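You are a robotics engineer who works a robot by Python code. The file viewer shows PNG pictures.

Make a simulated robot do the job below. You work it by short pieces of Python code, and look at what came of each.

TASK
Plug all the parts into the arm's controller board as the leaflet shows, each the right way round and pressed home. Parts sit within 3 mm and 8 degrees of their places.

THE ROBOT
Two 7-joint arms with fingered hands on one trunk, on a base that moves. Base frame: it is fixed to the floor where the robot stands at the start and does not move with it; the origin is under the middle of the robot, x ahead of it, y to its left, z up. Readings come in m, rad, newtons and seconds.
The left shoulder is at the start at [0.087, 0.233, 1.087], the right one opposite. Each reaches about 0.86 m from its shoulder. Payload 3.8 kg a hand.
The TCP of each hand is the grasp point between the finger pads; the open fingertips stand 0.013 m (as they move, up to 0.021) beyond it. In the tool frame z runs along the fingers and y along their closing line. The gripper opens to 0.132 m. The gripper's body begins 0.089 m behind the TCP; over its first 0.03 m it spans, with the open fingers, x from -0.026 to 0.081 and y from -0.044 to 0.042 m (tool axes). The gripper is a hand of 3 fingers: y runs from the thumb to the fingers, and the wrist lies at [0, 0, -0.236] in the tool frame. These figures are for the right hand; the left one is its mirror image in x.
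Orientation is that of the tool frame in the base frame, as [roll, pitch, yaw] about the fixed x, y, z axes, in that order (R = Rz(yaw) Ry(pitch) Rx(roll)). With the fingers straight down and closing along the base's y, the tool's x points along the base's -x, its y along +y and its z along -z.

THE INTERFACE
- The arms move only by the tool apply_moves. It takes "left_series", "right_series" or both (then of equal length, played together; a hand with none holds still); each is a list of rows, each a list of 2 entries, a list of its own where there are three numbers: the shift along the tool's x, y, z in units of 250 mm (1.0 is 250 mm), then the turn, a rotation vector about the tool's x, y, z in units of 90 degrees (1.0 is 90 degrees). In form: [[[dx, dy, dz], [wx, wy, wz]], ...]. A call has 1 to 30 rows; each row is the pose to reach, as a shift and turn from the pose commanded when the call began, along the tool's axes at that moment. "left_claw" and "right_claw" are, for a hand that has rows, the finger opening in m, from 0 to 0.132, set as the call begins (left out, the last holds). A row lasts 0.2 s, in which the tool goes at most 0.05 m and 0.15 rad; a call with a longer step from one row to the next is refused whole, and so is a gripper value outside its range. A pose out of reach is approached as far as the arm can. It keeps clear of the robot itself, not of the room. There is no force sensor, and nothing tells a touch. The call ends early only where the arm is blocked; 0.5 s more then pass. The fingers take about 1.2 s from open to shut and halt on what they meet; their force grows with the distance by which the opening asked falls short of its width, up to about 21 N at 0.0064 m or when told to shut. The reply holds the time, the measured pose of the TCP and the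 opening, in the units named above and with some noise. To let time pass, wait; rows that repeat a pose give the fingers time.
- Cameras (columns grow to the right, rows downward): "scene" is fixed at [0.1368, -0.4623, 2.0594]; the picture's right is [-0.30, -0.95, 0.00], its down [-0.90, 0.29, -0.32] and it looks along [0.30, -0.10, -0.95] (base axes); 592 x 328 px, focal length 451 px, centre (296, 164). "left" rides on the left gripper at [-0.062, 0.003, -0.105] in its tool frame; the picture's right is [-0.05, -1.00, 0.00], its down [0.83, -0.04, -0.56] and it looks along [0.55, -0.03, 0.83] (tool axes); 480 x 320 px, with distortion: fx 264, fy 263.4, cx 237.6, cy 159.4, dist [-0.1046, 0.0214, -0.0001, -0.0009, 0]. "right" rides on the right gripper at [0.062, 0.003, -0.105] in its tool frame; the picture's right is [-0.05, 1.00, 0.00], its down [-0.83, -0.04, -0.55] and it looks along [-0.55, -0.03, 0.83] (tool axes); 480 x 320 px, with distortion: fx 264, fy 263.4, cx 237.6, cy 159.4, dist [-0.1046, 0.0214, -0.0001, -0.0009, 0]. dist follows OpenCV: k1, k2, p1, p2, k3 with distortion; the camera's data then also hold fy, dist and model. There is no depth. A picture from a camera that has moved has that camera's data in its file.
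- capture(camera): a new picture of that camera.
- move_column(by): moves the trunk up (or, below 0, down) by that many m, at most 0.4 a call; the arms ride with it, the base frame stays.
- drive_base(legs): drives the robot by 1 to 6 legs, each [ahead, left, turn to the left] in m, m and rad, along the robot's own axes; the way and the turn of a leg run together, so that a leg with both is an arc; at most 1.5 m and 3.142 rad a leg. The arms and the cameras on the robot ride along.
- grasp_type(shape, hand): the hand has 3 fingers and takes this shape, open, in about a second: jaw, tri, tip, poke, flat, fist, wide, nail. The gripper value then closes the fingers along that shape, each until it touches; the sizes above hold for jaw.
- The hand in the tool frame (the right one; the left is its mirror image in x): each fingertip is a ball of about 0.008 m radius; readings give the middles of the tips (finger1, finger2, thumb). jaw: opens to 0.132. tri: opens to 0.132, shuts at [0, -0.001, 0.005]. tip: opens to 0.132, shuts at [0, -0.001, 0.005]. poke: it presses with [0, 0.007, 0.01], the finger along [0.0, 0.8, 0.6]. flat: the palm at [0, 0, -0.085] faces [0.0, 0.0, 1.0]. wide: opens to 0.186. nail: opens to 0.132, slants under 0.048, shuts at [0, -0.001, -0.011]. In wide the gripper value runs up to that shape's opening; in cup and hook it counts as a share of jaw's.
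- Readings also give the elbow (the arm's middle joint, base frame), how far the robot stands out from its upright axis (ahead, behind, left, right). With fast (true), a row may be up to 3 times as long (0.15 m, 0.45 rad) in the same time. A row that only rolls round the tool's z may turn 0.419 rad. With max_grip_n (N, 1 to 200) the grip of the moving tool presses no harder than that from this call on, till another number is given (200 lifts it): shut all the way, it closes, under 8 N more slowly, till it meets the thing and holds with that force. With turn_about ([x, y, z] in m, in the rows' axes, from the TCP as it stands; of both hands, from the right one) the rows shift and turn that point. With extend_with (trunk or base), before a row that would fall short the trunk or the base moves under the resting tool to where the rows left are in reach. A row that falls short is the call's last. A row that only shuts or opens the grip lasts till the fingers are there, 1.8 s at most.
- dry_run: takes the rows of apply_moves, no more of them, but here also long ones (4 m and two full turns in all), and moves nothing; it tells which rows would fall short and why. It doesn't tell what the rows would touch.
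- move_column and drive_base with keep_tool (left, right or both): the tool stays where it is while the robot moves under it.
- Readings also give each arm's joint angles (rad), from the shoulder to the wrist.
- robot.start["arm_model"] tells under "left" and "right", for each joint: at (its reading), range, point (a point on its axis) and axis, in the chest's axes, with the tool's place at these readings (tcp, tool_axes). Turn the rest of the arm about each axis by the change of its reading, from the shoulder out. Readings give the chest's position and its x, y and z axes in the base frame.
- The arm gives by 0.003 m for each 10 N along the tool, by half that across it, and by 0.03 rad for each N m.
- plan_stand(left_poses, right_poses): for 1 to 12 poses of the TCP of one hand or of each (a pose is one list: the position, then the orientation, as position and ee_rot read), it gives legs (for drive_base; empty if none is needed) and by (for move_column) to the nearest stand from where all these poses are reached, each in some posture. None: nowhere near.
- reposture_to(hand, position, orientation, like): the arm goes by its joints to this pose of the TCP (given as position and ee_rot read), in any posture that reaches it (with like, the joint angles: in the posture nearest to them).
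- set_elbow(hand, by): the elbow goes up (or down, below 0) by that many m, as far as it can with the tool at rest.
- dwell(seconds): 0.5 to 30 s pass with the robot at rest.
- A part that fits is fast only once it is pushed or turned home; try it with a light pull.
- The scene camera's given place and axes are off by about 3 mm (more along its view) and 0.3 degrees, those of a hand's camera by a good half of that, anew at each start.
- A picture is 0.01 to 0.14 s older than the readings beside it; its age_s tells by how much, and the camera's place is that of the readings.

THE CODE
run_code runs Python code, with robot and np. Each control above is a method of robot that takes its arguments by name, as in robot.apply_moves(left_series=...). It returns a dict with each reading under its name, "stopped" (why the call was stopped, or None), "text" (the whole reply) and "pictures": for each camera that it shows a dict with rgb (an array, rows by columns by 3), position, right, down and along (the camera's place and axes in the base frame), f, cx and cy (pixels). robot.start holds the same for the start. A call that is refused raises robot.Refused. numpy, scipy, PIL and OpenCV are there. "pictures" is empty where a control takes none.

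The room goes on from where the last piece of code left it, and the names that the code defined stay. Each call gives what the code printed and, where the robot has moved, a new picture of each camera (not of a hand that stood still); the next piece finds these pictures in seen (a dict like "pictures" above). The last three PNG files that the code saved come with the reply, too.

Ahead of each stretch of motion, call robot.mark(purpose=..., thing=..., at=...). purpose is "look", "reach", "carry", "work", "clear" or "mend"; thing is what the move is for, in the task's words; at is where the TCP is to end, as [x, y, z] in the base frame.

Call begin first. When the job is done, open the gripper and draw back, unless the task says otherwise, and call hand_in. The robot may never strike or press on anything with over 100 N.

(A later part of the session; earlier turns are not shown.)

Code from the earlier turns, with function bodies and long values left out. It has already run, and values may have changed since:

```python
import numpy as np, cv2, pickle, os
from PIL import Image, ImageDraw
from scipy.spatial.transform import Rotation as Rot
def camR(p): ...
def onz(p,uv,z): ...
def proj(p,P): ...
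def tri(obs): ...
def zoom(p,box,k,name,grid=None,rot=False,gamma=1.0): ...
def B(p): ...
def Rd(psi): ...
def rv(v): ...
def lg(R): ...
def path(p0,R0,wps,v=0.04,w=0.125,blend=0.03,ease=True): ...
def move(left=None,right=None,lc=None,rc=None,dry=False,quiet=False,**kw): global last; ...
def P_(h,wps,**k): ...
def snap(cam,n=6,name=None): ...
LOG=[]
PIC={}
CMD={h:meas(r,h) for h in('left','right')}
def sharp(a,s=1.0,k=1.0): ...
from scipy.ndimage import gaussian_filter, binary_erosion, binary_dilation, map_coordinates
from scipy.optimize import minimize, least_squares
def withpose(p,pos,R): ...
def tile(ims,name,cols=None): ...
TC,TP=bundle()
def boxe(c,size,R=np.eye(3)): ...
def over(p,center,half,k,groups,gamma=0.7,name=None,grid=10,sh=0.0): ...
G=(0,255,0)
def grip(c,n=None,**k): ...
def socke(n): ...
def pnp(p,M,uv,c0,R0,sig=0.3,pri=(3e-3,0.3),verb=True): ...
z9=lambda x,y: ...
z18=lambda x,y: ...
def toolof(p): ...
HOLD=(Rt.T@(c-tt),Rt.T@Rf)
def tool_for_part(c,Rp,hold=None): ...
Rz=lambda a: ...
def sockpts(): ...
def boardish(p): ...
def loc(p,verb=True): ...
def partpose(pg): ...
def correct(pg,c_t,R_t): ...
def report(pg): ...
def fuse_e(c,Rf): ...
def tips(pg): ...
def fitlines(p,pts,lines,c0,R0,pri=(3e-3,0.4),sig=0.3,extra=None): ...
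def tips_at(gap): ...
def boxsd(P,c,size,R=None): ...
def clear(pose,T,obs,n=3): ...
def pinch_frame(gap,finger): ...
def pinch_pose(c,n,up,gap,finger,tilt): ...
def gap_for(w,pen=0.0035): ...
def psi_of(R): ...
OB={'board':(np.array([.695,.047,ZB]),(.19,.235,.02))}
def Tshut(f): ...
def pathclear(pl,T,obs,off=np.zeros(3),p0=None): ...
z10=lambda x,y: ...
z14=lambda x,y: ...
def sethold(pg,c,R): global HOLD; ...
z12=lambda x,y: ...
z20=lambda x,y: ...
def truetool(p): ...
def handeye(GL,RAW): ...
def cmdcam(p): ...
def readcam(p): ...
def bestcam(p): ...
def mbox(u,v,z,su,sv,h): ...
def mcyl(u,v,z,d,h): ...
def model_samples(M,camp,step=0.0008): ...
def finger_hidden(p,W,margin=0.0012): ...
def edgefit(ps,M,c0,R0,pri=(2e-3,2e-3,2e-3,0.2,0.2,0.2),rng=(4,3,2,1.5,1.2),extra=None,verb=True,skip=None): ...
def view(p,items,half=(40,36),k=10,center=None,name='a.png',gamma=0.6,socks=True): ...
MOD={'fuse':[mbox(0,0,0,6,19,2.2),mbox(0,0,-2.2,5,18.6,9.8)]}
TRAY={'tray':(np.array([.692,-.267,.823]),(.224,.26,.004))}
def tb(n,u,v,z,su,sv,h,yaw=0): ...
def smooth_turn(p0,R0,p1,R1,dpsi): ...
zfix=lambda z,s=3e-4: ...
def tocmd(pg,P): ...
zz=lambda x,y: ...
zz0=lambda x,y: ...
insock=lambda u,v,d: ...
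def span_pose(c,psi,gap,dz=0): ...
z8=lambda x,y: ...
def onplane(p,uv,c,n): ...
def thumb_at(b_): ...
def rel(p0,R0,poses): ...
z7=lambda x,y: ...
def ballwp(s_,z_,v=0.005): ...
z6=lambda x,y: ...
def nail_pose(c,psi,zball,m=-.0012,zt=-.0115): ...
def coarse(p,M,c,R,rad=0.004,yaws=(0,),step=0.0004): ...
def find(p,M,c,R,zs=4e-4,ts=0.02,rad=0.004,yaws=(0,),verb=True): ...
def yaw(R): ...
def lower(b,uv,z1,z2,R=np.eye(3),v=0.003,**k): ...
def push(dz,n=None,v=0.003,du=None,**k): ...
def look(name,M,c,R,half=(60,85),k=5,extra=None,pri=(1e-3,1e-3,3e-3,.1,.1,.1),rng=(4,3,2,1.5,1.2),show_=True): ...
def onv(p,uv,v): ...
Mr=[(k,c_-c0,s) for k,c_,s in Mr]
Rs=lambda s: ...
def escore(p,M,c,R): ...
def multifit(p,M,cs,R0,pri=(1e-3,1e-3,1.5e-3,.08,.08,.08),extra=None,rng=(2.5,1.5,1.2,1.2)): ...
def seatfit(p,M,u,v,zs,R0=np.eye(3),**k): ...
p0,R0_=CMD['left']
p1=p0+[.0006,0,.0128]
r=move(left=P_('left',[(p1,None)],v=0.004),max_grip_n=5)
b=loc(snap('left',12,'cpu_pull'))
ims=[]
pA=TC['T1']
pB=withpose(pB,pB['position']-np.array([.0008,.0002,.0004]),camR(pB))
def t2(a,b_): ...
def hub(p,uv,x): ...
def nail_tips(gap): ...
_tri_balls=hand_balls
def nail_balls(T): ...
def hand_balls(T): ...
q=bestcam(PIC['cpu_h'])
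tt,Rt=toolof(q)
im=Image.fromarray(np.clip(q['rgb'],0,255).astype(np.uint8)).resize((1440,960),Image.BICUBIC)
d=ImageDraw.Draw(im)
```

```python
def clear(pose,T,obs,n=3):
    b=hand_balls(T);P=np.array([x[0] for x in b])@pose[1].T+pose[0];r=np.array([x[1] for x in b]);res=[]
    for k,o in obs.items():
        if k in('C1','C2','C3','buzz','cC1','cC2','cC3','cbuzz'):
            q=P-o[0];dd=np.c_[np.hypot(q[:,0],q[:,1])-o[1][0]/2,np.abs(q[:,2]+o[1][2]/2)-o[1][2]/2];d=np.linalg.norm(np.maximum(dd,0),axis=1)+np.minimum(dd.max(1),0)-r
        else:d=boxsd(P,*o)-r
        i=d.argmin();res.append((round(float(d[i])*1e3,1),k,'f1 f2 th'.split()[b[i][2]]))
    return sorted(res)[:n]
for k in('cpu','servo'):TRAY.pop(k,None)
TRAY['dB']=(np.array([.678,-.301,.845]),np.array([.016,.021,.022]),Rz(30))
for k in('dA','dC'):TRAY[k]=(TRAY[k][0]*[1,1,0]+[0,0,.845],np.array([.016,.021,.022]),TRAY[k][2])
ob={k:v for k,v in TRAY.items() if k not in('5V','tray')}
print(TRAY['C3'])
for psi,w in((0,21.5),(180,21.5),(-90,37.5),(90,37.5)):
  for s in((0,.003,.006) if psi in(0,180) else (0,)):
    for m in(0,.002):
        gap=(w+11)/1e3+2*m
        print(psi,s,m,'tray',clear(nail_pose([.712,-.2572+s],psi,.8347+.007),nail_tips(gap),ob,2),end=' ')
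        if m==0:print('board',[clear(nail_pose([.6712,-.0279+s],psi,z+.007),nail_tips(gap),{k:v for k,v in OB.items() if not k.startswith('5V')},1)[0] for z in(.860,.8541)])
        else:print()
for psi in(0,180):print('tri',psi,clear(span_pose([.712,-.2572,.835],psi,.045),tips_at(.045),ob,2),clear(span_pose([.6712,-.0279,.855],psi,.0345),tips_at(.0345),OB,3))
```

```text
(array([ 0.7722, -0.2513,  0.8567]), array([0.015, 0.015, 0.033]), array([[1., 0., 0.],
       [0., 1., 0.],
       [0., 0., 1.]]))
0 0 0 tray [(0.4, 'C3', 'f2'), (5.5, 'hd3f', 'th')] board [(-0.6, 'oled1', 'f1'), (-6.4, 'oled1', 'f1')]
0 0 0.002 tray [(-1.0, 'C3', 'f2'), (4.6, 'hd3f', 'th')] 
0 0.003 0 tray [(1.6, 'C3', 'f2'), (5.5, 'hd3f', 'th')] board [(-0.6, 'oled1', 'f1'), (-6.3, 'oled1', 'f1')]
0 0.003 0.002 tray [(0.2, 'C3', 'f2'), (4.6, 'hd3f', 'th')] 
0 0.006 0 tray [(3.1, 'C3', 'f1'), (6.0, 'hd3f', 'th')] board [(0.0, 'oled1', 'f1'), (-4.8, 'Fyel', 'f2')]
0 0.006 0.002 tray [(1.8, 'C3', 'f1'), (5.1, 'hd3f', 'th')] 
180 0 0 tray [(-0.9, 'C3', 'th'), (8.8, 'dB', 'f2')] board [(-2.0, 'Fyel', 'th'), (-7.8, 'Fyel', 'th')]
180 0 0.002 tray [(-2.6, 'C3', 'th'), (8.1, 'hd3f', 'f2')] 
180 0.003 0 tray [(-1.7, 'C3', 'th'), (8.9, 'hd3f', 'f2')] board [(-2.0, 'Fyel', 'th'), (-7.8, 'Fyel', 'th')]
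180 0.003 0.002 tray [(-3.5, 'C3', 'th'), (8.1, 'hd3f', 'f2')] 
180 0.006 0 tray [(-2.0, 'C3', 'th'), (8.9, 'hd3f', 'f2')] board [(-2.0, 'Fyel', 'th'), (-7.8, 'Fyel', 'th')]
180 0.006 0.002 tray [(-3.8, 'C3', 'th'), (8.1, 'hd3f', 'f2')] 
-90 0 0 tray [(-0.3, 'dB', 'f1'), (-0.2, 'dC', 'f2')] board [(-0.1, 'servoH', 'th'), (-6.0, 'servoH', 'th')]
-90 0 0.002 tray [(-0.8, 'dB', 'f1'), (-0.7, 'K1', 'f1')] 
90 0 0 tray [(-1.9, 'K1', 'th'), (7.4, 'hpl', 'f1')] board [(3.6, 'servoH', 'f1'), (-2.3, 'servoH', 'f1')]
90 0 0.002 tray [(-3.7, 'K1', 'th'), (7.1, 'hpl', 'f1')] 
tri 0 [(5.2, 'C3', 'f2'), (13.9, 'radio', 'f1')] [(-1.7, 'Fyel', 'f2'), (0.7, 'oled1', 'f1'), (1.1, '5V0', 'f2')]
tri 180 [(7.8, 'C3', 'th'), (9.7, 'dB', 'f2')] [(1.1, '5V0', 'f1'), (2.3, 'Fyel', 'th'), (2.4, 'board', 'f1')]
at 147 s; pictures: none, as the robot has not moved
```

```python
for l in LOG:
    if l['time_s']<105: print(l['time_s'],l['left_shape'],l['left_opening'],round(l['left_position'][2]*1e3,1),np.round(np.array(l['left_fingertips'])*1e3,1).tolist())
print(OB['Fyel'],OB['oled1'])
```

```text
6.2 jaw 0.1317 1041.3 [[-11.8, 74.2, 4.7], [12.7, 72.8, 5.5], [0.1, -74.8, 4.3]]
9.5 jaw 0.1317 920.0 [[-11.8, 74.2, 4.7], [12.7, 72.8, 5.5], [0.1, -74.8, 4.3]]
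11.4 jaw 0.1317 922.0 [[-11.8, 74.2, 4.7], [12.7, 72.8, 5.5], [0.1, -74.8, 4.3]]
13.6 jaw 0.1317 922.8 [[-11.8, 74.2, 4.7], [12.7, 72.8, 5.5], [0.1, -74.8, 4.3]]
17.0 tri 0.02 871.2 [[-11.6, 13.2, 3.2], [12.0, 13.2, 3.0], [0.2, -15.6, 2.4]]
18.4 tri 0.0198 845.4 [[-11.8, 17.3, 4.8], [11.7, 16.6, 5.5], [-0.1, -18.7, 3.8]]
19.7 tri 0.002 845.4 [[-12.6, 6.9, 5.4], [11.6, 6.9, 4.0], [0.0, -9.2, 3.6]]
22.6 tri 0.0001 877.6 [[-11.7, 5.1, 5.5], [11.9, 2.1, 2.7], [-0.6, -7.3, 2.4]]
27.6 tri 0.0 875.6 [[-12.4, 5.2, 3.4], [11.9, 2.1, 2.7], [0.6, -7.4, 3.2]]
28.6 tri 0.0 870.3 [[-12.4, 5.2, 3.4], [11.9, 2.1, 2.7], [0.6, -7.4, 3.2]]
29.9 tri 0.0 867.4 [[-12.4, 5.2, 3.4], [11.3, -0.2, 3.2], [0.6, -7.4, 3.2]]
30.4 tri 0.0 867.5 [[-12.4, 5.2, 3.4], [11.3, -0.2, 3.2], [0.6, -7.4, 3.2]]
31.7 tri 0.0081 868.5 [[-12.4, 9.7, 3.7], [12.5, 2.3, 0.5], [0.2, -11.2, 3.3]]
33.1 tri 0.0087 882.3 [[-12.8, 11.5, 5.6], [11.9, 12.7, 5.5], [0.2, -13.5, 4.0]]
35.6 tri 0.0145 869.3 [[-12.1, 14.2, 5.1], [12.3, 15.4, 5.3], [-0.2, -16.2, 3.5]]
36.7 tri 0.0 869.2 [[-11.3, 8.6, 5.7], [12.0, 6.4, 4.9], [0.9, -8.1, 3.8]]
38.8 tri 0.0 871.2 [[-11.7, 7.0, 6.1], [11.6, 5.0, 3.7], [0.0, -6.0, 3.8]]
40.5 tri 0.0 866.6 [[-11.7, 7.0, 6.1], [12.6, 3.3, 2.4], [0.4, -4.6, 3.1]]
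42.6 tri 0.0068 880.1 [[-12.3, 10.6, 5.4], [11.7, 10.5, 4.7], [-0.2, -11.8, 3.5]]
44.5 tri 0.0086 877.5 [[-12.3, 15.0, 4.9], [11.7, 10.5, 4.7], [-0.2, -11.8, 3.5]]
46.1 tri 0.0067 883.6 [[-11.9, 9.1, 5.0], [11.7, 10.5, 4.7], [-0.2, -11.8, 3.5]]
48.1 tri 0.0 880.6 [[-12.3, 0.7, 3.9], [11.7, 1.1, 4.2], [0.8, -3.4, 1.3]]
49.4 tri 0.0 875.5 [[-11.3, 1.7, 3.0], [11.7, 1.1, 4.2], [0.3, -1.3, 1.6]]
50.2 tri 0.0 883.9 [[-12.6, 1.5, 3.9], [11.7, 1.1, 4.2], [-0.2, -2.6, 1.9]]
54.9 tri 0.0117 877.8 [[-11.7, 13.7, 5.0], [12.3, 13.7, 5.1], [-0.1, -15.2, 4.4]]
56.0 tri 0.0117 866.7 [[-11.7, 13.7, 5.0], [12.3, 13.7, 5.1], [-0.1, -15.2, 4.4]]
57.2 tri 0.0008 866.7 [[-12.3, 9.5, 5.6], [12.3, 9.0, 5.6], [-0.4, -9.7, 3.7]]
58.1 tri 0.0008 868.2 [[-12.3, 9.5, 5.6], [12.3, 9.0, 5.6], [-0.4, -9.7, 3.7]]
61.5 tri 0.0118 866.5 [[-11.5, 14.1, 5.4], [11.4, 13.7, 5.6], [0.1, -14.3, 3.6]]
62.8 tri 0.0118 847.4 [[-11.5, 14.1, 5.4], [11.4, 13.7, 5.6], [0.1, -14.3, 3.6]]
64.5 tri 0.0 847.6 [[-12.5, 7.5, 5.4], [11.9, 2.4, 2.7], [-0.5, -4.8, 2.5]]
67.0 tri 0.0 874.8 [[-12.5, 7.5, 5.4], [11.9, 2.4, 2.7], [-0.3, -4.6, 3.4]]
68.2 tri 0.0 868.5 [[-12.5, 7.5, 5.4], [11.9, 2.4, 2.7], [-0.3, -4.6, 3.4]]
69.3 tri 0.0 863.3 [[-12.5, 7.5, 5.4], [12.0, 0.7, 2.5], [-0.3, -4.8, 2.4]]
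69.9 tri 0.0 863.4 [[-12.5, 7.5, 5.4], [12.0, 0.7, 2.5], [-0.1, -3.9, 2.9]]
71.6 tri 0.0052 869.7 [[-12.2, 12.0, 4.4], [11.8, 4.9, 3.5], [0.4, -8.3, 2.5]]
73.8 tri 0.0 862.2 [[-12.3, 5.7, 3.0], [12.0, -0.6, 3.3], [-0.4, -5.5, 1.9]]
75.3 tri 0.0 865.4 [[-11.8, 7.1, 5.1], [11.6, 1.8, 4.2], [-0.3, -6.6, 3.3]]
77.1 tri 0.0058 888.8 [[-12.1, 10.8, 6.3], [11.6, 8.6, 4.8], [-0.1, -11.5, 4.7]]
80.0 tri 0.0671 865.2 [[-12.2, 40.7, 5.0], [12.1, 41.4, 5.7], [-0.3, -42.8, 4.3]]
81.2 tri 0.0671 840.3 [[-12.2, 40.7, 5.0], [12.1, 41.4, 5.7], [-0.3, -42.8, 4.3]]
83.3 tri 0.0366 842.3 [[-12.0, 20.5, 4.6], [12.1, 19.5, 4.4], [0.2, -29.1, 3.1]]
85.8 tri 0.0194 847.5 [[-12.1, 8.8, 2.3], [11.8, 9.2, 1.8], [-0.2, -12.9, 1.0]]
87.5 tri 0.0 869.6 [[-12.3, 2.9, 4.1], [12.0, 2.5, 4.0], [-0.1, -4.9, 3.1]]
90.0 tri 0.0597 876.1 [[-11.6, 38.3, 5.4], [12.1, 38.1, 6.0], [0.3, -40.7, 4.6]]
92.8 nail 0.0486 858.0 [[-12.2, 30.6, -10.0], [11.5, 30.9, -11.2], [-0.2, -34.6, -7.6]]
99.1 nail 0.0473 841.8 [[-11.3, 29.3, -11.4], [11.5, 30.9, -11.2], [0.5, -32.0, -12.0]]
101.2 nail 0.0473 847.0 [[-11.3, 29.3, -11.4], [11.5, 30.9, -11.2], [0.5, -32.0, -12.0]]
104.1 nail 0.0438 850.9 [[-11.3, 29.3, -11.4], [11.5, 30.9, -11.2], [0.5, -32.0, -12.0]]
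(array([ 0.7059, -0.0199,  0.862 ]), (0.006, 0.019, 0.012)) (array([ 0.7169, -0.0419,  0.8643]), (0.014, 0.0055, 0.02279999999999993))
at 147 s; pictures: none, as the robot has not moved
```

```python
p0,R0_=CMD['left']
robot.mark(purpose='clear',thing='blue nano board',at=B([.684,.09,.892]))
pl=[(p0-[0,0,.002],R0_)]*2+path(p0-[0,0,.002],R0_,[(p0+[0,0,.012],None,0.012),(np.array([.684,.09,.892]),Rd(3))],v=0.03)
r=move(left=pl,lc=0.026,max_grip_n=21)
b=loc(snap('left',12,'cpu_out'));c,R=seatfit(b,MOD['cpu'],.67735,.1199,(.853,.854,.855,.856))
MOD['5V']=[mbox(0,0,0,21.5,37.6,1.6),mbox(0,6,7,12,12,7),mbox(3.1,-8.5,10,4.8,9.6,10),mbox(0,14.9,.3,15,1.5,.3),mbox(0,-14.9,.3,9.5,1.5,.3)]
c5,R5=edgefit([pA,pB],MOD['5V'],np.array([.712,-.2572,.8345]),np.eye(3),rng=(2,1.5,1.2))
tile([view(q,[(MOD['5V'],c5,R5,G)],half=(36,36),k=8,socks=False,name=None) for q in(pA,pB)],'b.png')
Image.fromarray(np.clip(b['rgb'],0,255).astype(np.uint8)).resize((1440,960),Image.BICUBIC).save('full.png')
```

```text
t 148.6 stopped None chest [0.1861, -0.3911, 1.0748]
left T [0.6831 0.0905 0.8928] err mm [-0.9  0.5  0.8] rot err deg [ 0.13 -0.2   0.31] open 0.0265 q [2.049, 1.84, -1.611, 1.932, -1.342, 1.426, -2.578]
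cell 0 0 cost 0.076 next 0.121 | tool-cmd mm [ 0.26 -0.46 -0.15] deg [ 0.19 -0.16  0.22]
best 1.169 [676.94 119.81 853.89] [-0.1  0.2  0.4] | others [(1.169, np.float64(853.7)), (1.169, np.float64(853.4)), (1.169, np.float64(854.1))]
fit [ 712.18 -257.16  834.85] rpy [-0.6 -1.8 -0.2] | n 842 med 0.27 sd [0.05 0.07 0.11] [0.3 0.5 0.2]
box (230, 113) k 8
box (262, 180) k 8
at 149 s; pictures: scene, left, b.png, full.png
```

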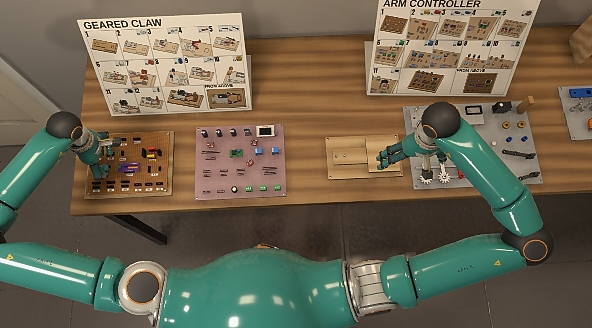

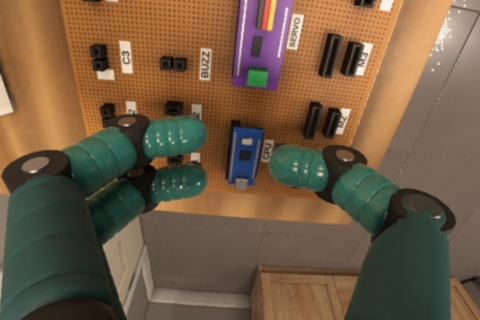

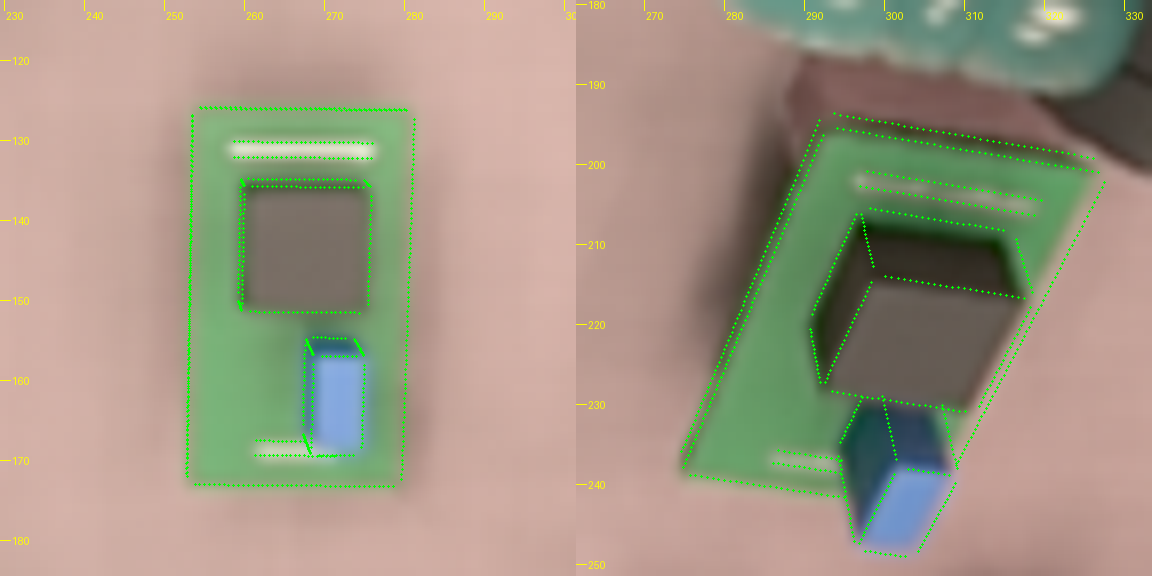

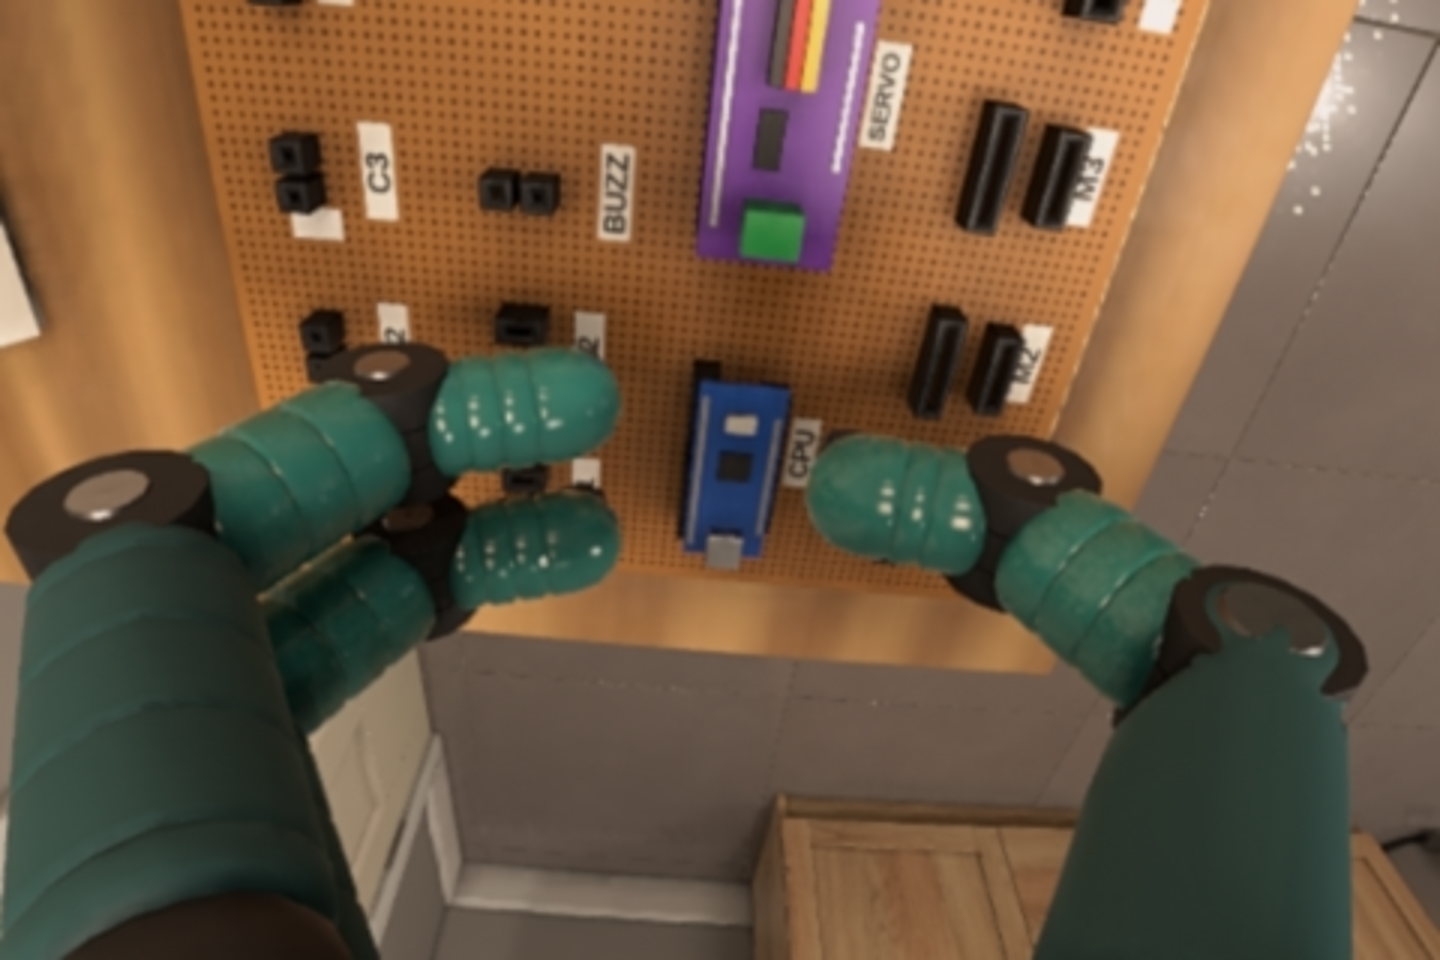

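```python
R5t=rv([0,np.radians(-2.5),0])@Rd(0)
def mid_pose(c,R,gap):
    T=tips_at(gap);m=(T[:2].mean(0)+T[2])/2;return np.array(c)-R@m,R
hv=mid_pose([.712,-.2572+.0003,.857],R5t,.035)
robot.mark(purpose='reach',thing='green 5V module',at=B(hv[0]))
last=robot.grasp_type(shape='tri',hand='left');print(last['stopped'],last['left_fingertips'])
pl=P_('left',[(np.array([.695,-.06,.90]),Rd(0)),(np.array([.709,-.235,.888]),R5t),(hv[0],hv[1],.02)],v=0.047)
r=move(left=pl,lc=0.0185);print(r['left_fingertips'])
p=bestcam(snap('left',12,'5v_h'))
c,R=find(p,MOD['5V'],np.array([.712,-.2572,.8347]),np.eye(3),zs=1e-3);tips(p)
view(p,[(MOD['5V'],c,R,G)],half=(55,60),k=7,socks=False)
```

```text
None [[-0.0119, 0.0696, 0.0061], [0.012, 0.0706, 0.0056], [-0.0004, -0.0712, 0.0055]]
t 152.1 stopped None chest [0.1851, -0.3898, 1.0757]
left T [ 0.7142 -0.2549  0.8607] err mm [ 1.3  2.  -0.6] rot err deg [ 0.17 -0.11  0.27] open 0.0204 q [2.168, 0.948, -1.588, 1.902, -1.431, 1.33, -1.745]
[[-0.0112, 0.0153, 0.0042], [0.0117, 0.015, 0.0048], [0.0001, -0.0188, 0.0031]]
fit [ 711.85 -256.47  834.08] rpy [ 1.2 -0.  -0.1] | n 338 med 0.30 sd [0.07 0.23 0.45] [0.5 0.5 0.3]
tips [[730.3, -267.6, 856.4], [729.9, -244.7, 855.8], [696.1, -256.4, 856.0]]
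box (190, 60) k 7
at 152 s; pictures: scene, left, a.png
```

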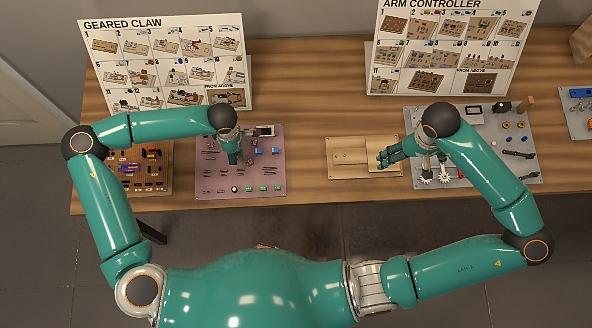

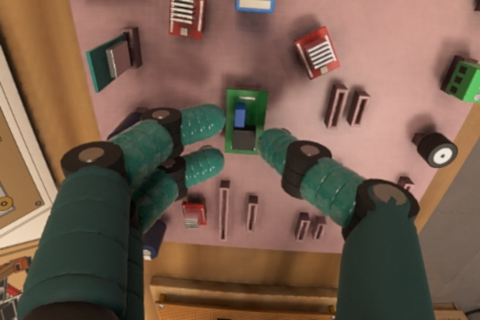

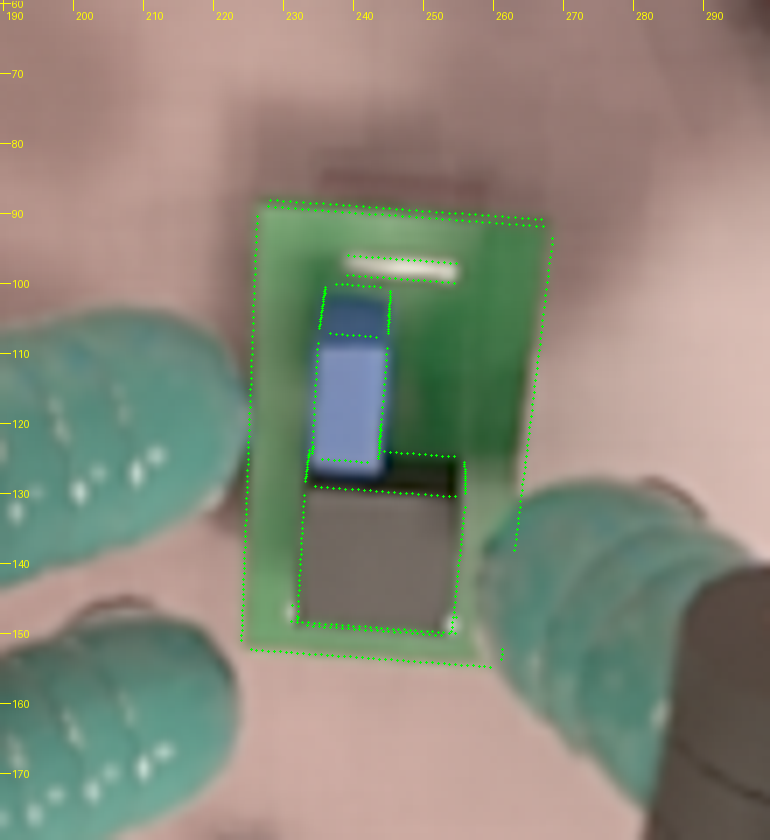

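```python
def edgepts(p,a,P,D,c,R,rg):
    W=P@R.T+c;uv=proj(p,W);t=proj(p,W+D@R.T*0.0005)-uv;ln=np.linalg.norm(t,axis=1);t/=ln[:,None];n=np.c_[-t[:,1],t[:,0]]
    s=np.arange(-rg-0.75,rg+0.76,0.25);prof=0
    for dt in(-0.7,0,0.7):
        S=uv[:,None]+n[:,None]*s[None,:,None]+t[:,None]*dt
        prof=prof+np.stack([map_coordinates(a[...,j],[S[...,1],S[...,0]],order=3,mode='nearest') for j in range(3)],-1)/3
    g=np.linalg.norm(prof[:,4:]-prof[:,:-4],axis=2);ss=s[2:-2]
    pk=(g[:,1:-1]>=g[:,:-2])&(g[:,1:-1]>=g[:,2:]);sc=np.where(pk,np.minimum(g[:,1:-1],2.0)*np.exp(-.5*(ss[1:-1]/(0.8*rg))**2),0)
    i=sc.argmax(1)+1;j=np.arange(len(i));gm=g[j,i];den=g[j,i-1]-2*gm+g[j,i+1]
    off=ss[i]+0.25*np.clip(0.5*(g[j,i-1]-g[j,i+1])/np.where(np.abs(den)<1e-9,-1,den),-1,1)
    k=(sc.max(1)>0)&(gm>0.25)&(uv[:,0]>3)&(uv[:,0]<476)&(uv[:,1]>3)&(uv[:,1]<316)
    return k,uv+n*off[:,None],n,np.sqrt(np.minimum(gm,1.0)*np.minimum(1,ln/0.8))
def dimfit(views,build,x0,sx=1.0,rng=(2.5,2,1.5,1.2),spos=.6e-3,srot=.015):
    """views: (picture,c,R); fits the model's sizes (mm) and a small pose change per view"""
    x0=np.array(x0,float);nx=len(x0);z=np.r_[x0,np.zeros(6*len(views))]
    A=[np.sqrt(gaussian_filter(np.clip(v[0]['rgb'].astype(np.float32),0,255),(0.4,0.4,0))+4) for v in views]
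    pose=lambda z,i:(views[i][1]+z[nx+6*i:nx+6*i+3]*1e-3,rv(z[nx+6*i+3:nx+6*i+6]*.01)@views[i][2])
    for rg in rng:
        M=build(z[:nx]);data=[]
        for i,(p,_,_) in enumerate(views):
            c,R=pose(z,i);P,D=model_samples(M,R.T@(p['position']-c))
            if p.get('cam')=='left':k=~finger_hidden(p,P@R.T+c);P,D=P[k],D[k]
            def sdist(m):
                if m[0]=='box':
                    d=np.abs(np.abs(P-m[1]+[0,0,m[2][2]/2])-m[2]/2);ins=np.abs(boxsd(P,m[1],m[2]));return ins+np.sort(d,1)[:,1]
                q=P-m[1];return np.abs(np.hypot(q[:,0],q[:,1])-m[2][0]/2)+np.maximum(0,np.abs(q[:,2]+m[2][2]/2)-m[2][2]/2)
            own=np.argmin([sdist(m) for m in M],0);N=(P-np.array([m[1] for m in M])[own])/np.array([m[2] for m in M])[own]
            k,q,n,w=edgepts(p,A[i],P,D,c,R,rg);data.append((p,own[k],N[k],q[k],n[k],w[k]))
        def f(z):
            M=build(z[:nx]);C=np.array([m[1] for m in M]);S=np.array([m[2] for m in M]);o=[]
            for i,(p,own,N,q,n,w) in enumerate(data):
                c,R=pose(z,i);e=np.sum((proj(p,(C[own]+N*S[own])@R.T+c)-q)*n,1);sg=.25*rg
                o.append(w*np.sign(e)*sg*np.sqrt(np.log1p((e/sg)**2))/0.7)
                o.append(z[nx+6*i:nx+6*i+6]*np.r_[[1e-3/spos]*3,[.01/srot]*3]*3)
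            return np.concatenate(o+[(z[:nx]-x0)/sx])
        z=least_squares(f,z).x
    print('dims',np.round(z[:nx],2).tolist())
    for i in range(len(views)):c,R=pose(z,i);print('  ',np.round(c*1e3,2),np.round(Rot.from_matrix(R).as_euler('xyz',degrees=True),1))
    return build(z[:nx]),[pose(z,i) for i in range(len(views))]
RAILS=Mr+[mbox(651.1-664,-220.2+207,.3,5.5,17.5,8.3),mbox(663.5-664,-220.2+207,.3,5.5,22.5,8.3)]
def trayreg(p,verb=True):
    """shift of the picture's frame against the tray frame, from the empty holder rails"""
    c0=np.array([.664,-.207,.831]);cc,RR=edgefit(p,RAILS,c0,np.eye(3),pri=(2e-3,2e-3,2e-3,.004,.004,.006),verb=verb);return cc-c0,RR
print(trayreg(p)[0]*1e3)
b5=lambda x:[mbox(0,0,0,x[0],x[1],1.6),mbox(0,x[2],x[3],x[4],x[4],x[3]),mbox(x[5],x[6],x[7],x[8],x[9],x[7]),mbox(0,14.9,.3,x[10],1.5,.3),mbox(0,-14.9,.3,x[11],1.5,.3)]
M5,ps=dimfit([(pA,np.array([.712,-.2572,.8345]),np.eye(3)),(pB,np.array([.712,-.2572,.8345]),np.eye(3)),(p,np.array([.7119,-.2566,.834]),np.eye(3))],b5,[21.5,37.6,6,6.8,12,3.1,-8,10,4.8,9.6,15,9.5])
tile([view(q,[(M5,*ps[i],G)],half=(38,44),k=7,socks=False,name=None) for i,q in((1,pB),(2,p))],'a.png')
```

```text
fit [ 664.36 -207.63  832.  ] rpy [-0.2  0.2 -0.1] | n 825 med 0.33 sd [0.06 0.12 0.19] [0.2 0.2 0.1]
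[ 0.3644 -0.6332  1.0012]
dims [20.93, 38.09, 5.9, 7.19, 11.8, 2.98, -8.1, 10.12, 4.71, 9.04, 15.0, 9.5]
   [ 712.16 -257.21  834.58] [-0.  -0.  -0.1]
   [ 711.79 -257.38  834.51] [-0.1  0.   0. ]
   [ 712.   -256.52  834.06] [ 0.1 -0.1 -0.1]
box (259, 172) k 7
box (206, 76) k 7
at 152 s; pictures: a.png
```

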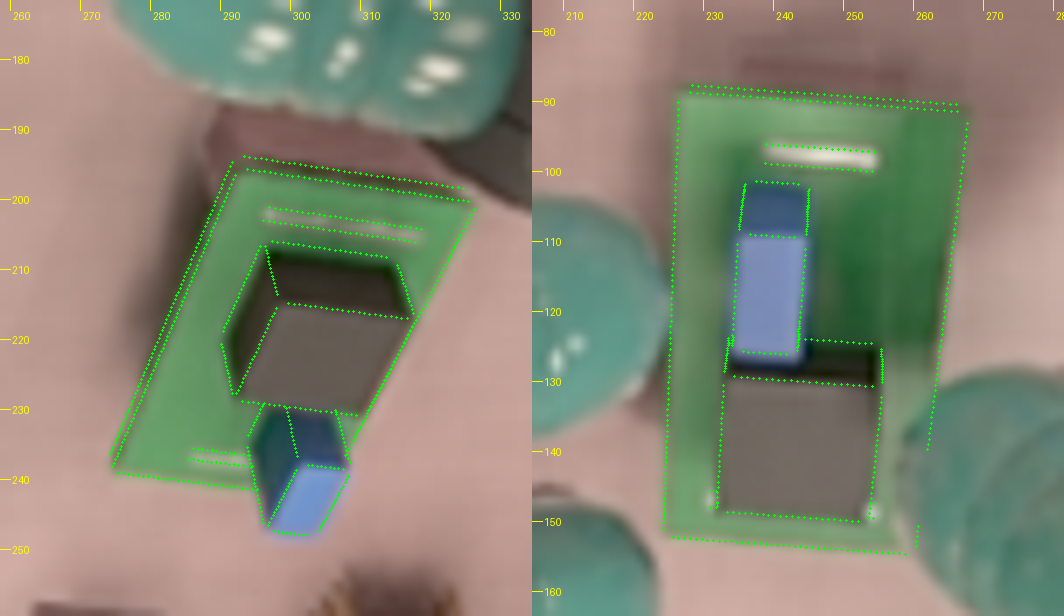

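```python
MOD['5V']=b5([21,38,6,7,12,3,-8,10,4.7,9,15,9.5])
d,RR=trayreg(p);c0=np.array([.664,-.207,.831]);print('by rails',(c0+d+RR@(np.array([.712,-.2572,.8346])-c0))*1e3)
for z in(.834,.836):
    c,R=edgefit(p,MOD['5V'],np.array([.712,-.2565-(z-.834)*.47,z]),np.eye(3),rng=(1.5,1.2,1.2,1.2),pri=(2e-3,2e-3,5e-3,.01,.01,.1))
print(np.round((toolof(p)[0]-CMD['left'][0])*1e3,2))
```

```text
fit [ 664.36 -207.63  832.  ] rpy [-0.2  0.2 -0.1] | n 825 med 0.33 sd [0.06 0.12 0.19] [0.2 0.2 0.1]
by rails [ 712.3088 -257.8857  835.6092]
fit [ 712.02 -256.51  834.06] rpy [ 0.3 -0.3 -0.2] | n 339 med 0.22 sd [0.05 0.19 0.38] [0.3 0.4 0.2]
fit [ 712.02 -256.53  834.1 ] rpy [ 0.2 -0.3 -0.2] | n 339 med 0.22 sd [0.05 0.19 0.38] [0.3 0.4 0.2]
[ 1.84  0.43 -1.39]
at 152 s; pictures: none, as the robot has not moved
```

```python
p0,R0_=CMD['left'];tg=(p0+[-.0006,-.0003,-.0138],R0_)
r=move(left=P_('left',[tg],v=0.006));print(r['left_fingertips'])
p=bestcam(snap('left',12,'5v_h2'))
c,R=edgefit(p,MOD['5V'],np.array([.712,-.2569,.8347]),np.eye(3),rng=(3,2,1.5,1.2,1.2),pri=(2e-3,2e-3,3e-3,.01,.01,.1));T=tips(p)
print('rel',np.round((T-c)*1e3,1).tolist());d,RR=trayreg(p);print('by rails',(c0+d+RR@(np.array([.712,-.2572,.8346])-c0))*1e3)
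view(p,[(MOD['5V'],c,R,G)],half=(55,60),k=7,socks=False)
```

```text
t 153.2 stopped None chest [0.1851, -0.3898, 1.0757]
left T [ 0.7125 -0.256   0.8471] err mm [ 0.2  1.2 -0.4] rot err deg [ 0.06 -0.11  0.15] open 0.0194 q [2.143, 0.937, -1.599, 1.908, -1.459, 1.311, -1.731]
[[-0.0121, 0.0175, 0.005], [0.0121, 0.0169, 0.0056], [0.0003, -0.0183, 0.0046]]
fit [ 712.11 -256.78  834.05] rpy [ 0.2 -0.1  0.1] | n 338 med 0.23 sd [0.04 0.19 0.33] [0.3 0.3 0.2]
tips [[731.2, -270.0, 841.5], [730.6, -245.8, 840.9], [695.4, -257.7, 840.3]]
rel [[19.1, -13.2, 7.4], [18.5, 11.0, 6.8], [-16.7, -0.9, 6.2]]
fit [ 664.48 -207.9   831.64] rpy [-0.3  0.2 -0.1] | n 839 med 0.36 sd [0.06 0.12 0.17] [0.2 0.2 0.1]
by rails [ 712.3686 -258.1904  835.4021]
box (186, 74) k 7
at 153 s; pictures: scene, left, a.png
```

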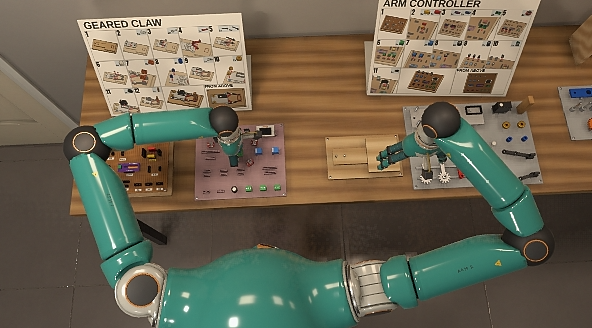

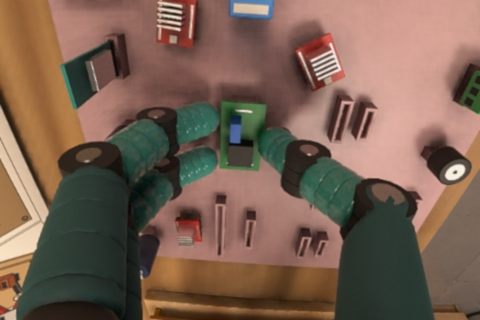

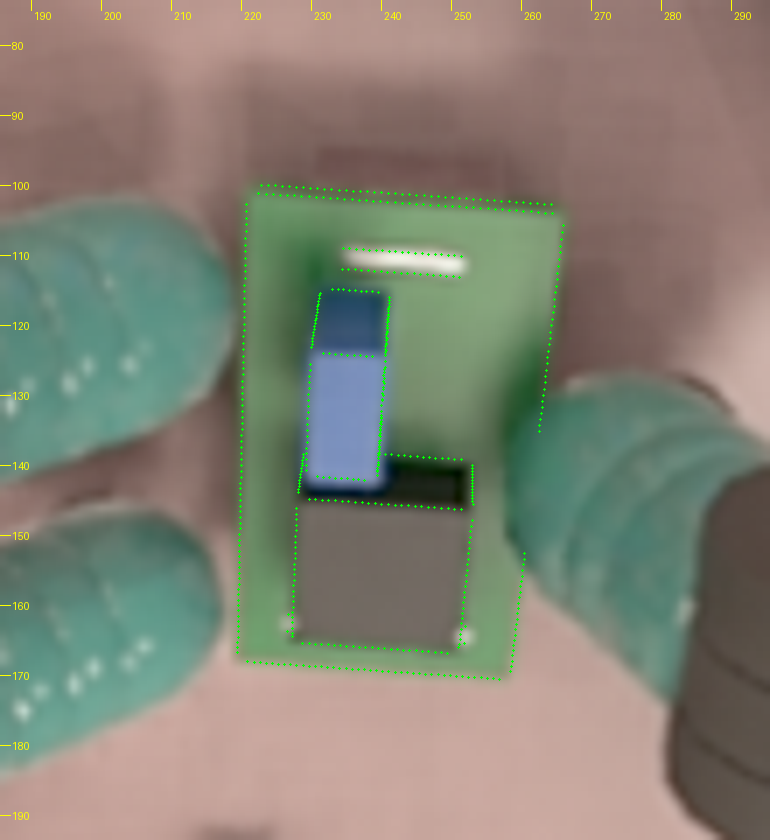

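```python
p0,R0_=CMD['left'];tg=(p0+[-.0008,.0008,.0008],R0_)
r=move(left=[tg]*7,lc=0.0,max_grip_n=7);print(r['left_fingertips'])
p=bestcam(snap('left',12,'5v_g'))
c,R=edgefit(p,MOD['5V'],c,R,rng=(3,2,1.5,1.2,1.2),pri=(2e-3,2e-3,3e-3,.1,.1,.1));T=tips(p)
print('rel',np.round((T-c)@R*1e3,1).tolist())
view(p,[(MOD['5V'],c,R,G)],half=(55,60),k=7,socks=False)
```

```text
t 154.6 stopped None chest [0.1851, -0.3898, 1.0757]
left T [ 0.712  -0.2566  0.8486] err mm [ 0.5 -0.2  0.3] rot err deg [ 0.06 -0.28  0.21] open 0.0146 q [2.145, 0.942, -1.599, 1.913, -1.461, 1.311, -1.73]
[[-0.0121, 0.012, 0.0047], [0.0117, 0.0129, 0.0037], [0.0011, -0.0162, 0.0031]]
fit [ 711.62 -257.18  834.37] rpy [0.5 0.2 0.3] | n 276 med 0.20 sd [0.06 0.23 0.41] [0.4 0.6 0.3]
tips [[724.6, -269.4, 843.0], [725.4, -245.6, 844.1], [696.4, -256.3, 843.3]]
rel [[12.9, -12.2, 8.8], [13.8, 11.6, 9.7], [-15.3, 1.1, 8.9]]
box (185, 71) k 7
at 155 s; pictures: scene, left, a.png
```

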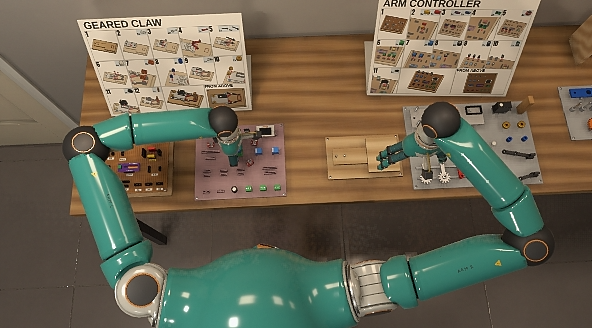

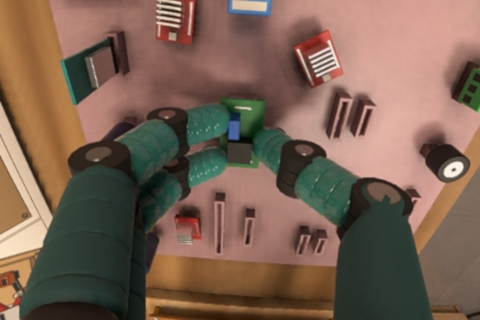

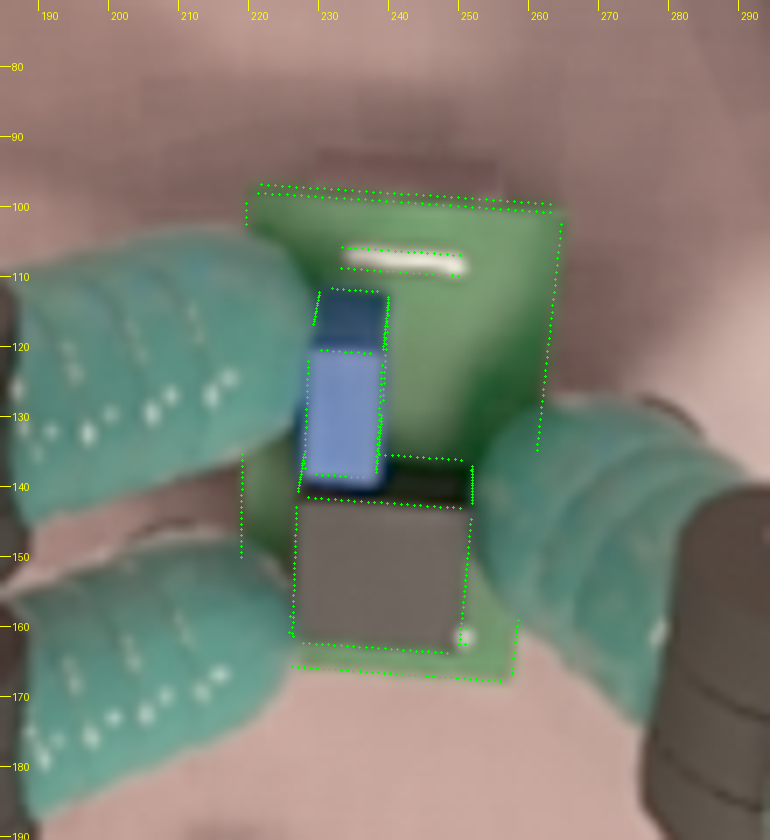

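```python
r=robot.capture(camera='left');print({k:r[k] for k in r if k in('time_s','left_opening','left_fingertips','left_position')})
q=bestcam(snap('left',12,'5v_g1'));tt,Rt=toolof(q)
im=zoom(sharp(q['rgb'],1,.4),(200,100,290,180),11,None,grid=10,gamma=.7);d=ImageDraw.Draw(im)
for t_ in np.array(r.get('left_fingertips',last['left_fingertips'])):
    W=tt+Rt@t_;V=W-q['position'];V/=np.linalg.norm(V);e1=np.cross(V,[0,0,1.]);e1/=np.linalg.norm(e1);e2=np.cross(V,e1)
    uv=(proj(q,np.array([W+.008*(np.cos(a)*e1+np.sin(a)*e2) for a in np.linspace(0,6.3,40)]))-[200,100]+.5)*11;d.line([tuple(x) for x in uv],fill=(255,255,0))
im.save('a.png')
```

```text
{}
at 155 s; pictures: a.png
```

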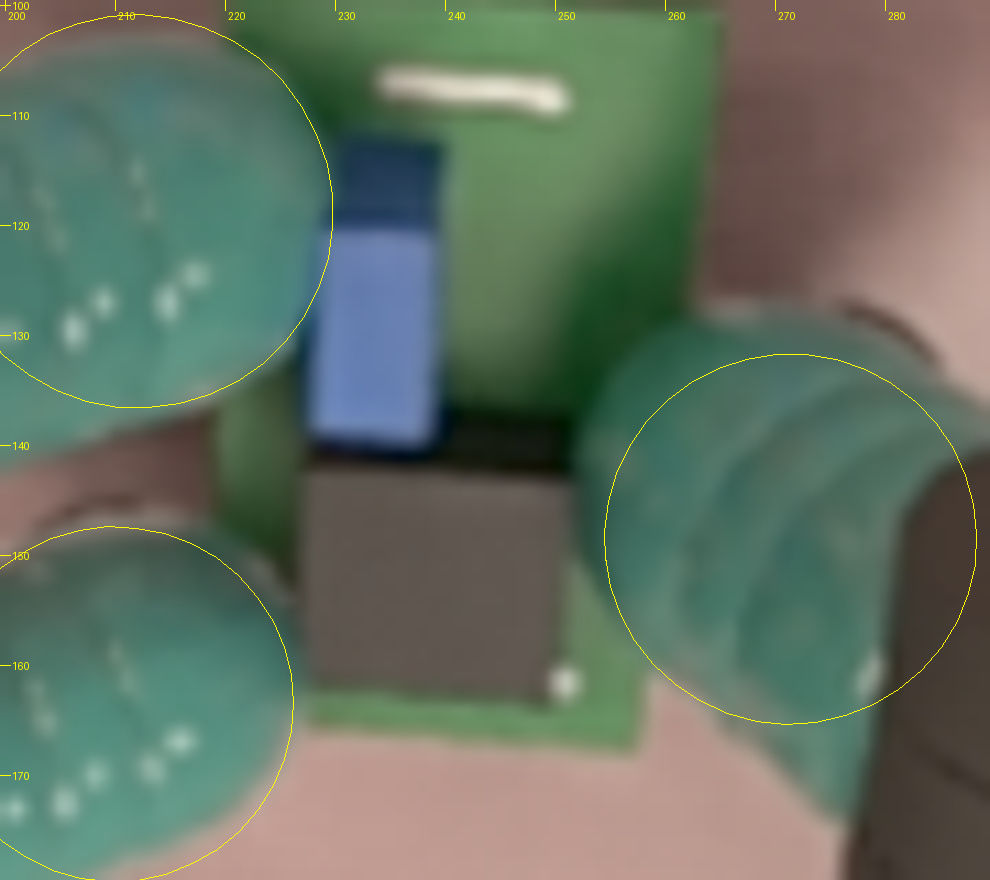

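```python
p0,R0_=CMD['left']
robot.mark(purpose='carry',thing='green 5V module',at=B([.6712,-.0279,.868]))
lo=p0+[0,.0005,-.0012]
pl=[(lo,R0_)]*4+path(lo,R0_,[(lo+[0,0,.012],None)],v=0.004)
r=move(left=pl,max_grip_n=12);print(r['left_fingertips'])
p=bestcam(snap('left',12,'5v_g2'))
c,R=multifit(p,MOD['5V'],[c+[0,0,dz] for dz in(0,.008,.010,.012)],R);T=tips(p)
print('rel',np.round((T-c)@R*1e3,1).tolist())
view(p,[(MOD['5V'],c,R,G)],half=(55,60),k=7,socks=False)
```

```text
t 156.7 stopped None chest [0.1852, -0.3898, 1.0757]
left T [ 0.7127 -0.2543  0.8605] err mm [1.2 1.6 1.4] rot err deg [ 0.17 -0.28  0.21] open 0.0099 q [2.159, 0.949, -1.585, 1.911, -1.438, 1.332, -1.738]
[[-0.0118, 0.0107, 0.0047], [0.0118, 0.0098, 0.0045], [-0.0002, -0.0142, 0.0024]]
best 1.074 [ 711.24 -256.12  844.68] [ 1.1 -0.2 -0.1] | others [(1.072, np.float64(845.0)), (0.662, np.float64(842.9)), (0.489, np.float64(834.4))]
tips [[723.9, -268.1, 854.4], [722.9, -244.5, 854.6], [698.9, -256.6, 855.5]]
rel [[12.7, -11.8, 9.9], [11.7, 11.8, 9.6], [-12.3, -0.3, 10.9]]
box (187, 71) k 7
at 157 s; pictures: scene, left, a.png
```

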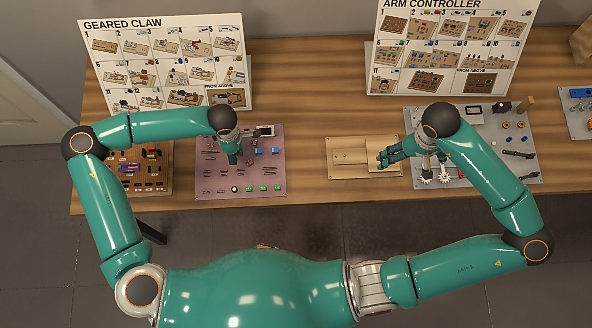

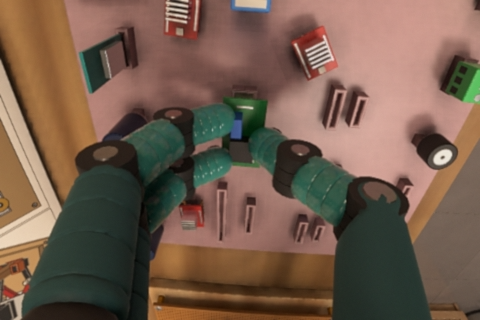

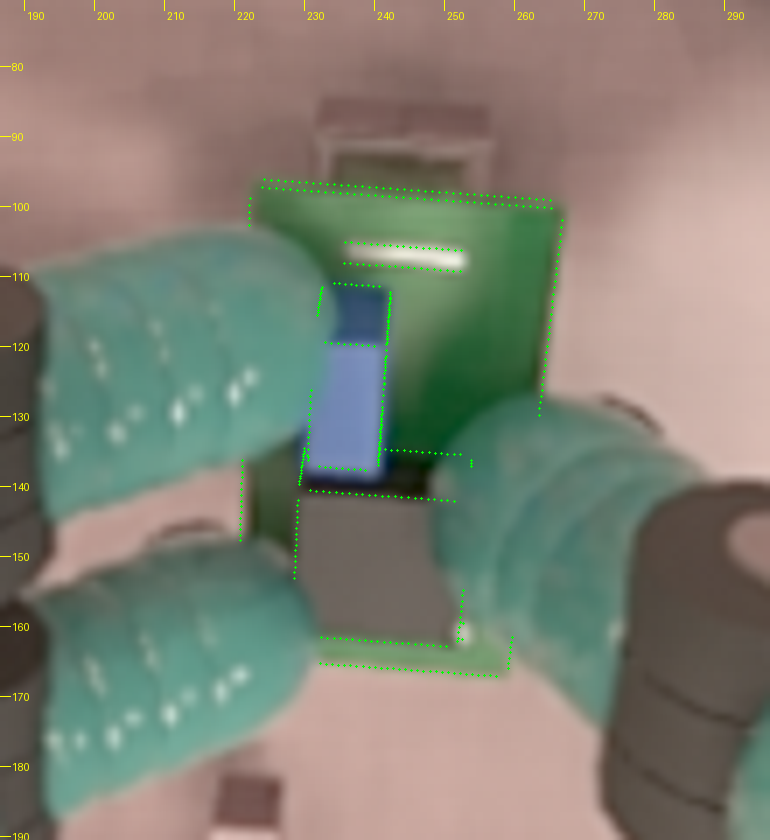

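```python
sethold(p,c,R);H0=HOLD
last=robot.dwell(seconds=1.0);print(last['left_fingertips'],last['left_opening'])
p=bestcam(snap('left',12,'5v_g3'));c,R=partpose(p)
c,R=edgefit(p,MOD['5V'],c,R,rng=(2,1.5,1.2,1.2),pri=(1e-3,1e-3,1e-3,.1,.1,.1));sethold(p,c,R);print((HOLD[0]-H0[0])*1e3,np.degrees(lg(HOLD[1]@H0[1].T)))
a0=PIC['5v_g2']['rgb'];a1=p['rgb']
tile([zoom(a,(205,85,285,180),6,None,gamma=.7) for a in(a0,a1,128+(a1-a0)*3)],'a.png')
```

```text
[[-0.0118, 0.0107, 0.0047], [0.0118, 0.0098, 0.0045], [-0.0002, -0.0142, 0.0024]] 0.0099
fit [ 711.26 -256.19  844.57] rpy [ 1.2 -0.2 -0.1] | n 238 med 0.28 sd [0.08 0.23 0.42] [0.5 0.7 0.4]
[ 0.0244 -0.0072  0.0574] [-0.0364  0.1187 -0.0074]
at 158 s; pictures: scene, a.png
```

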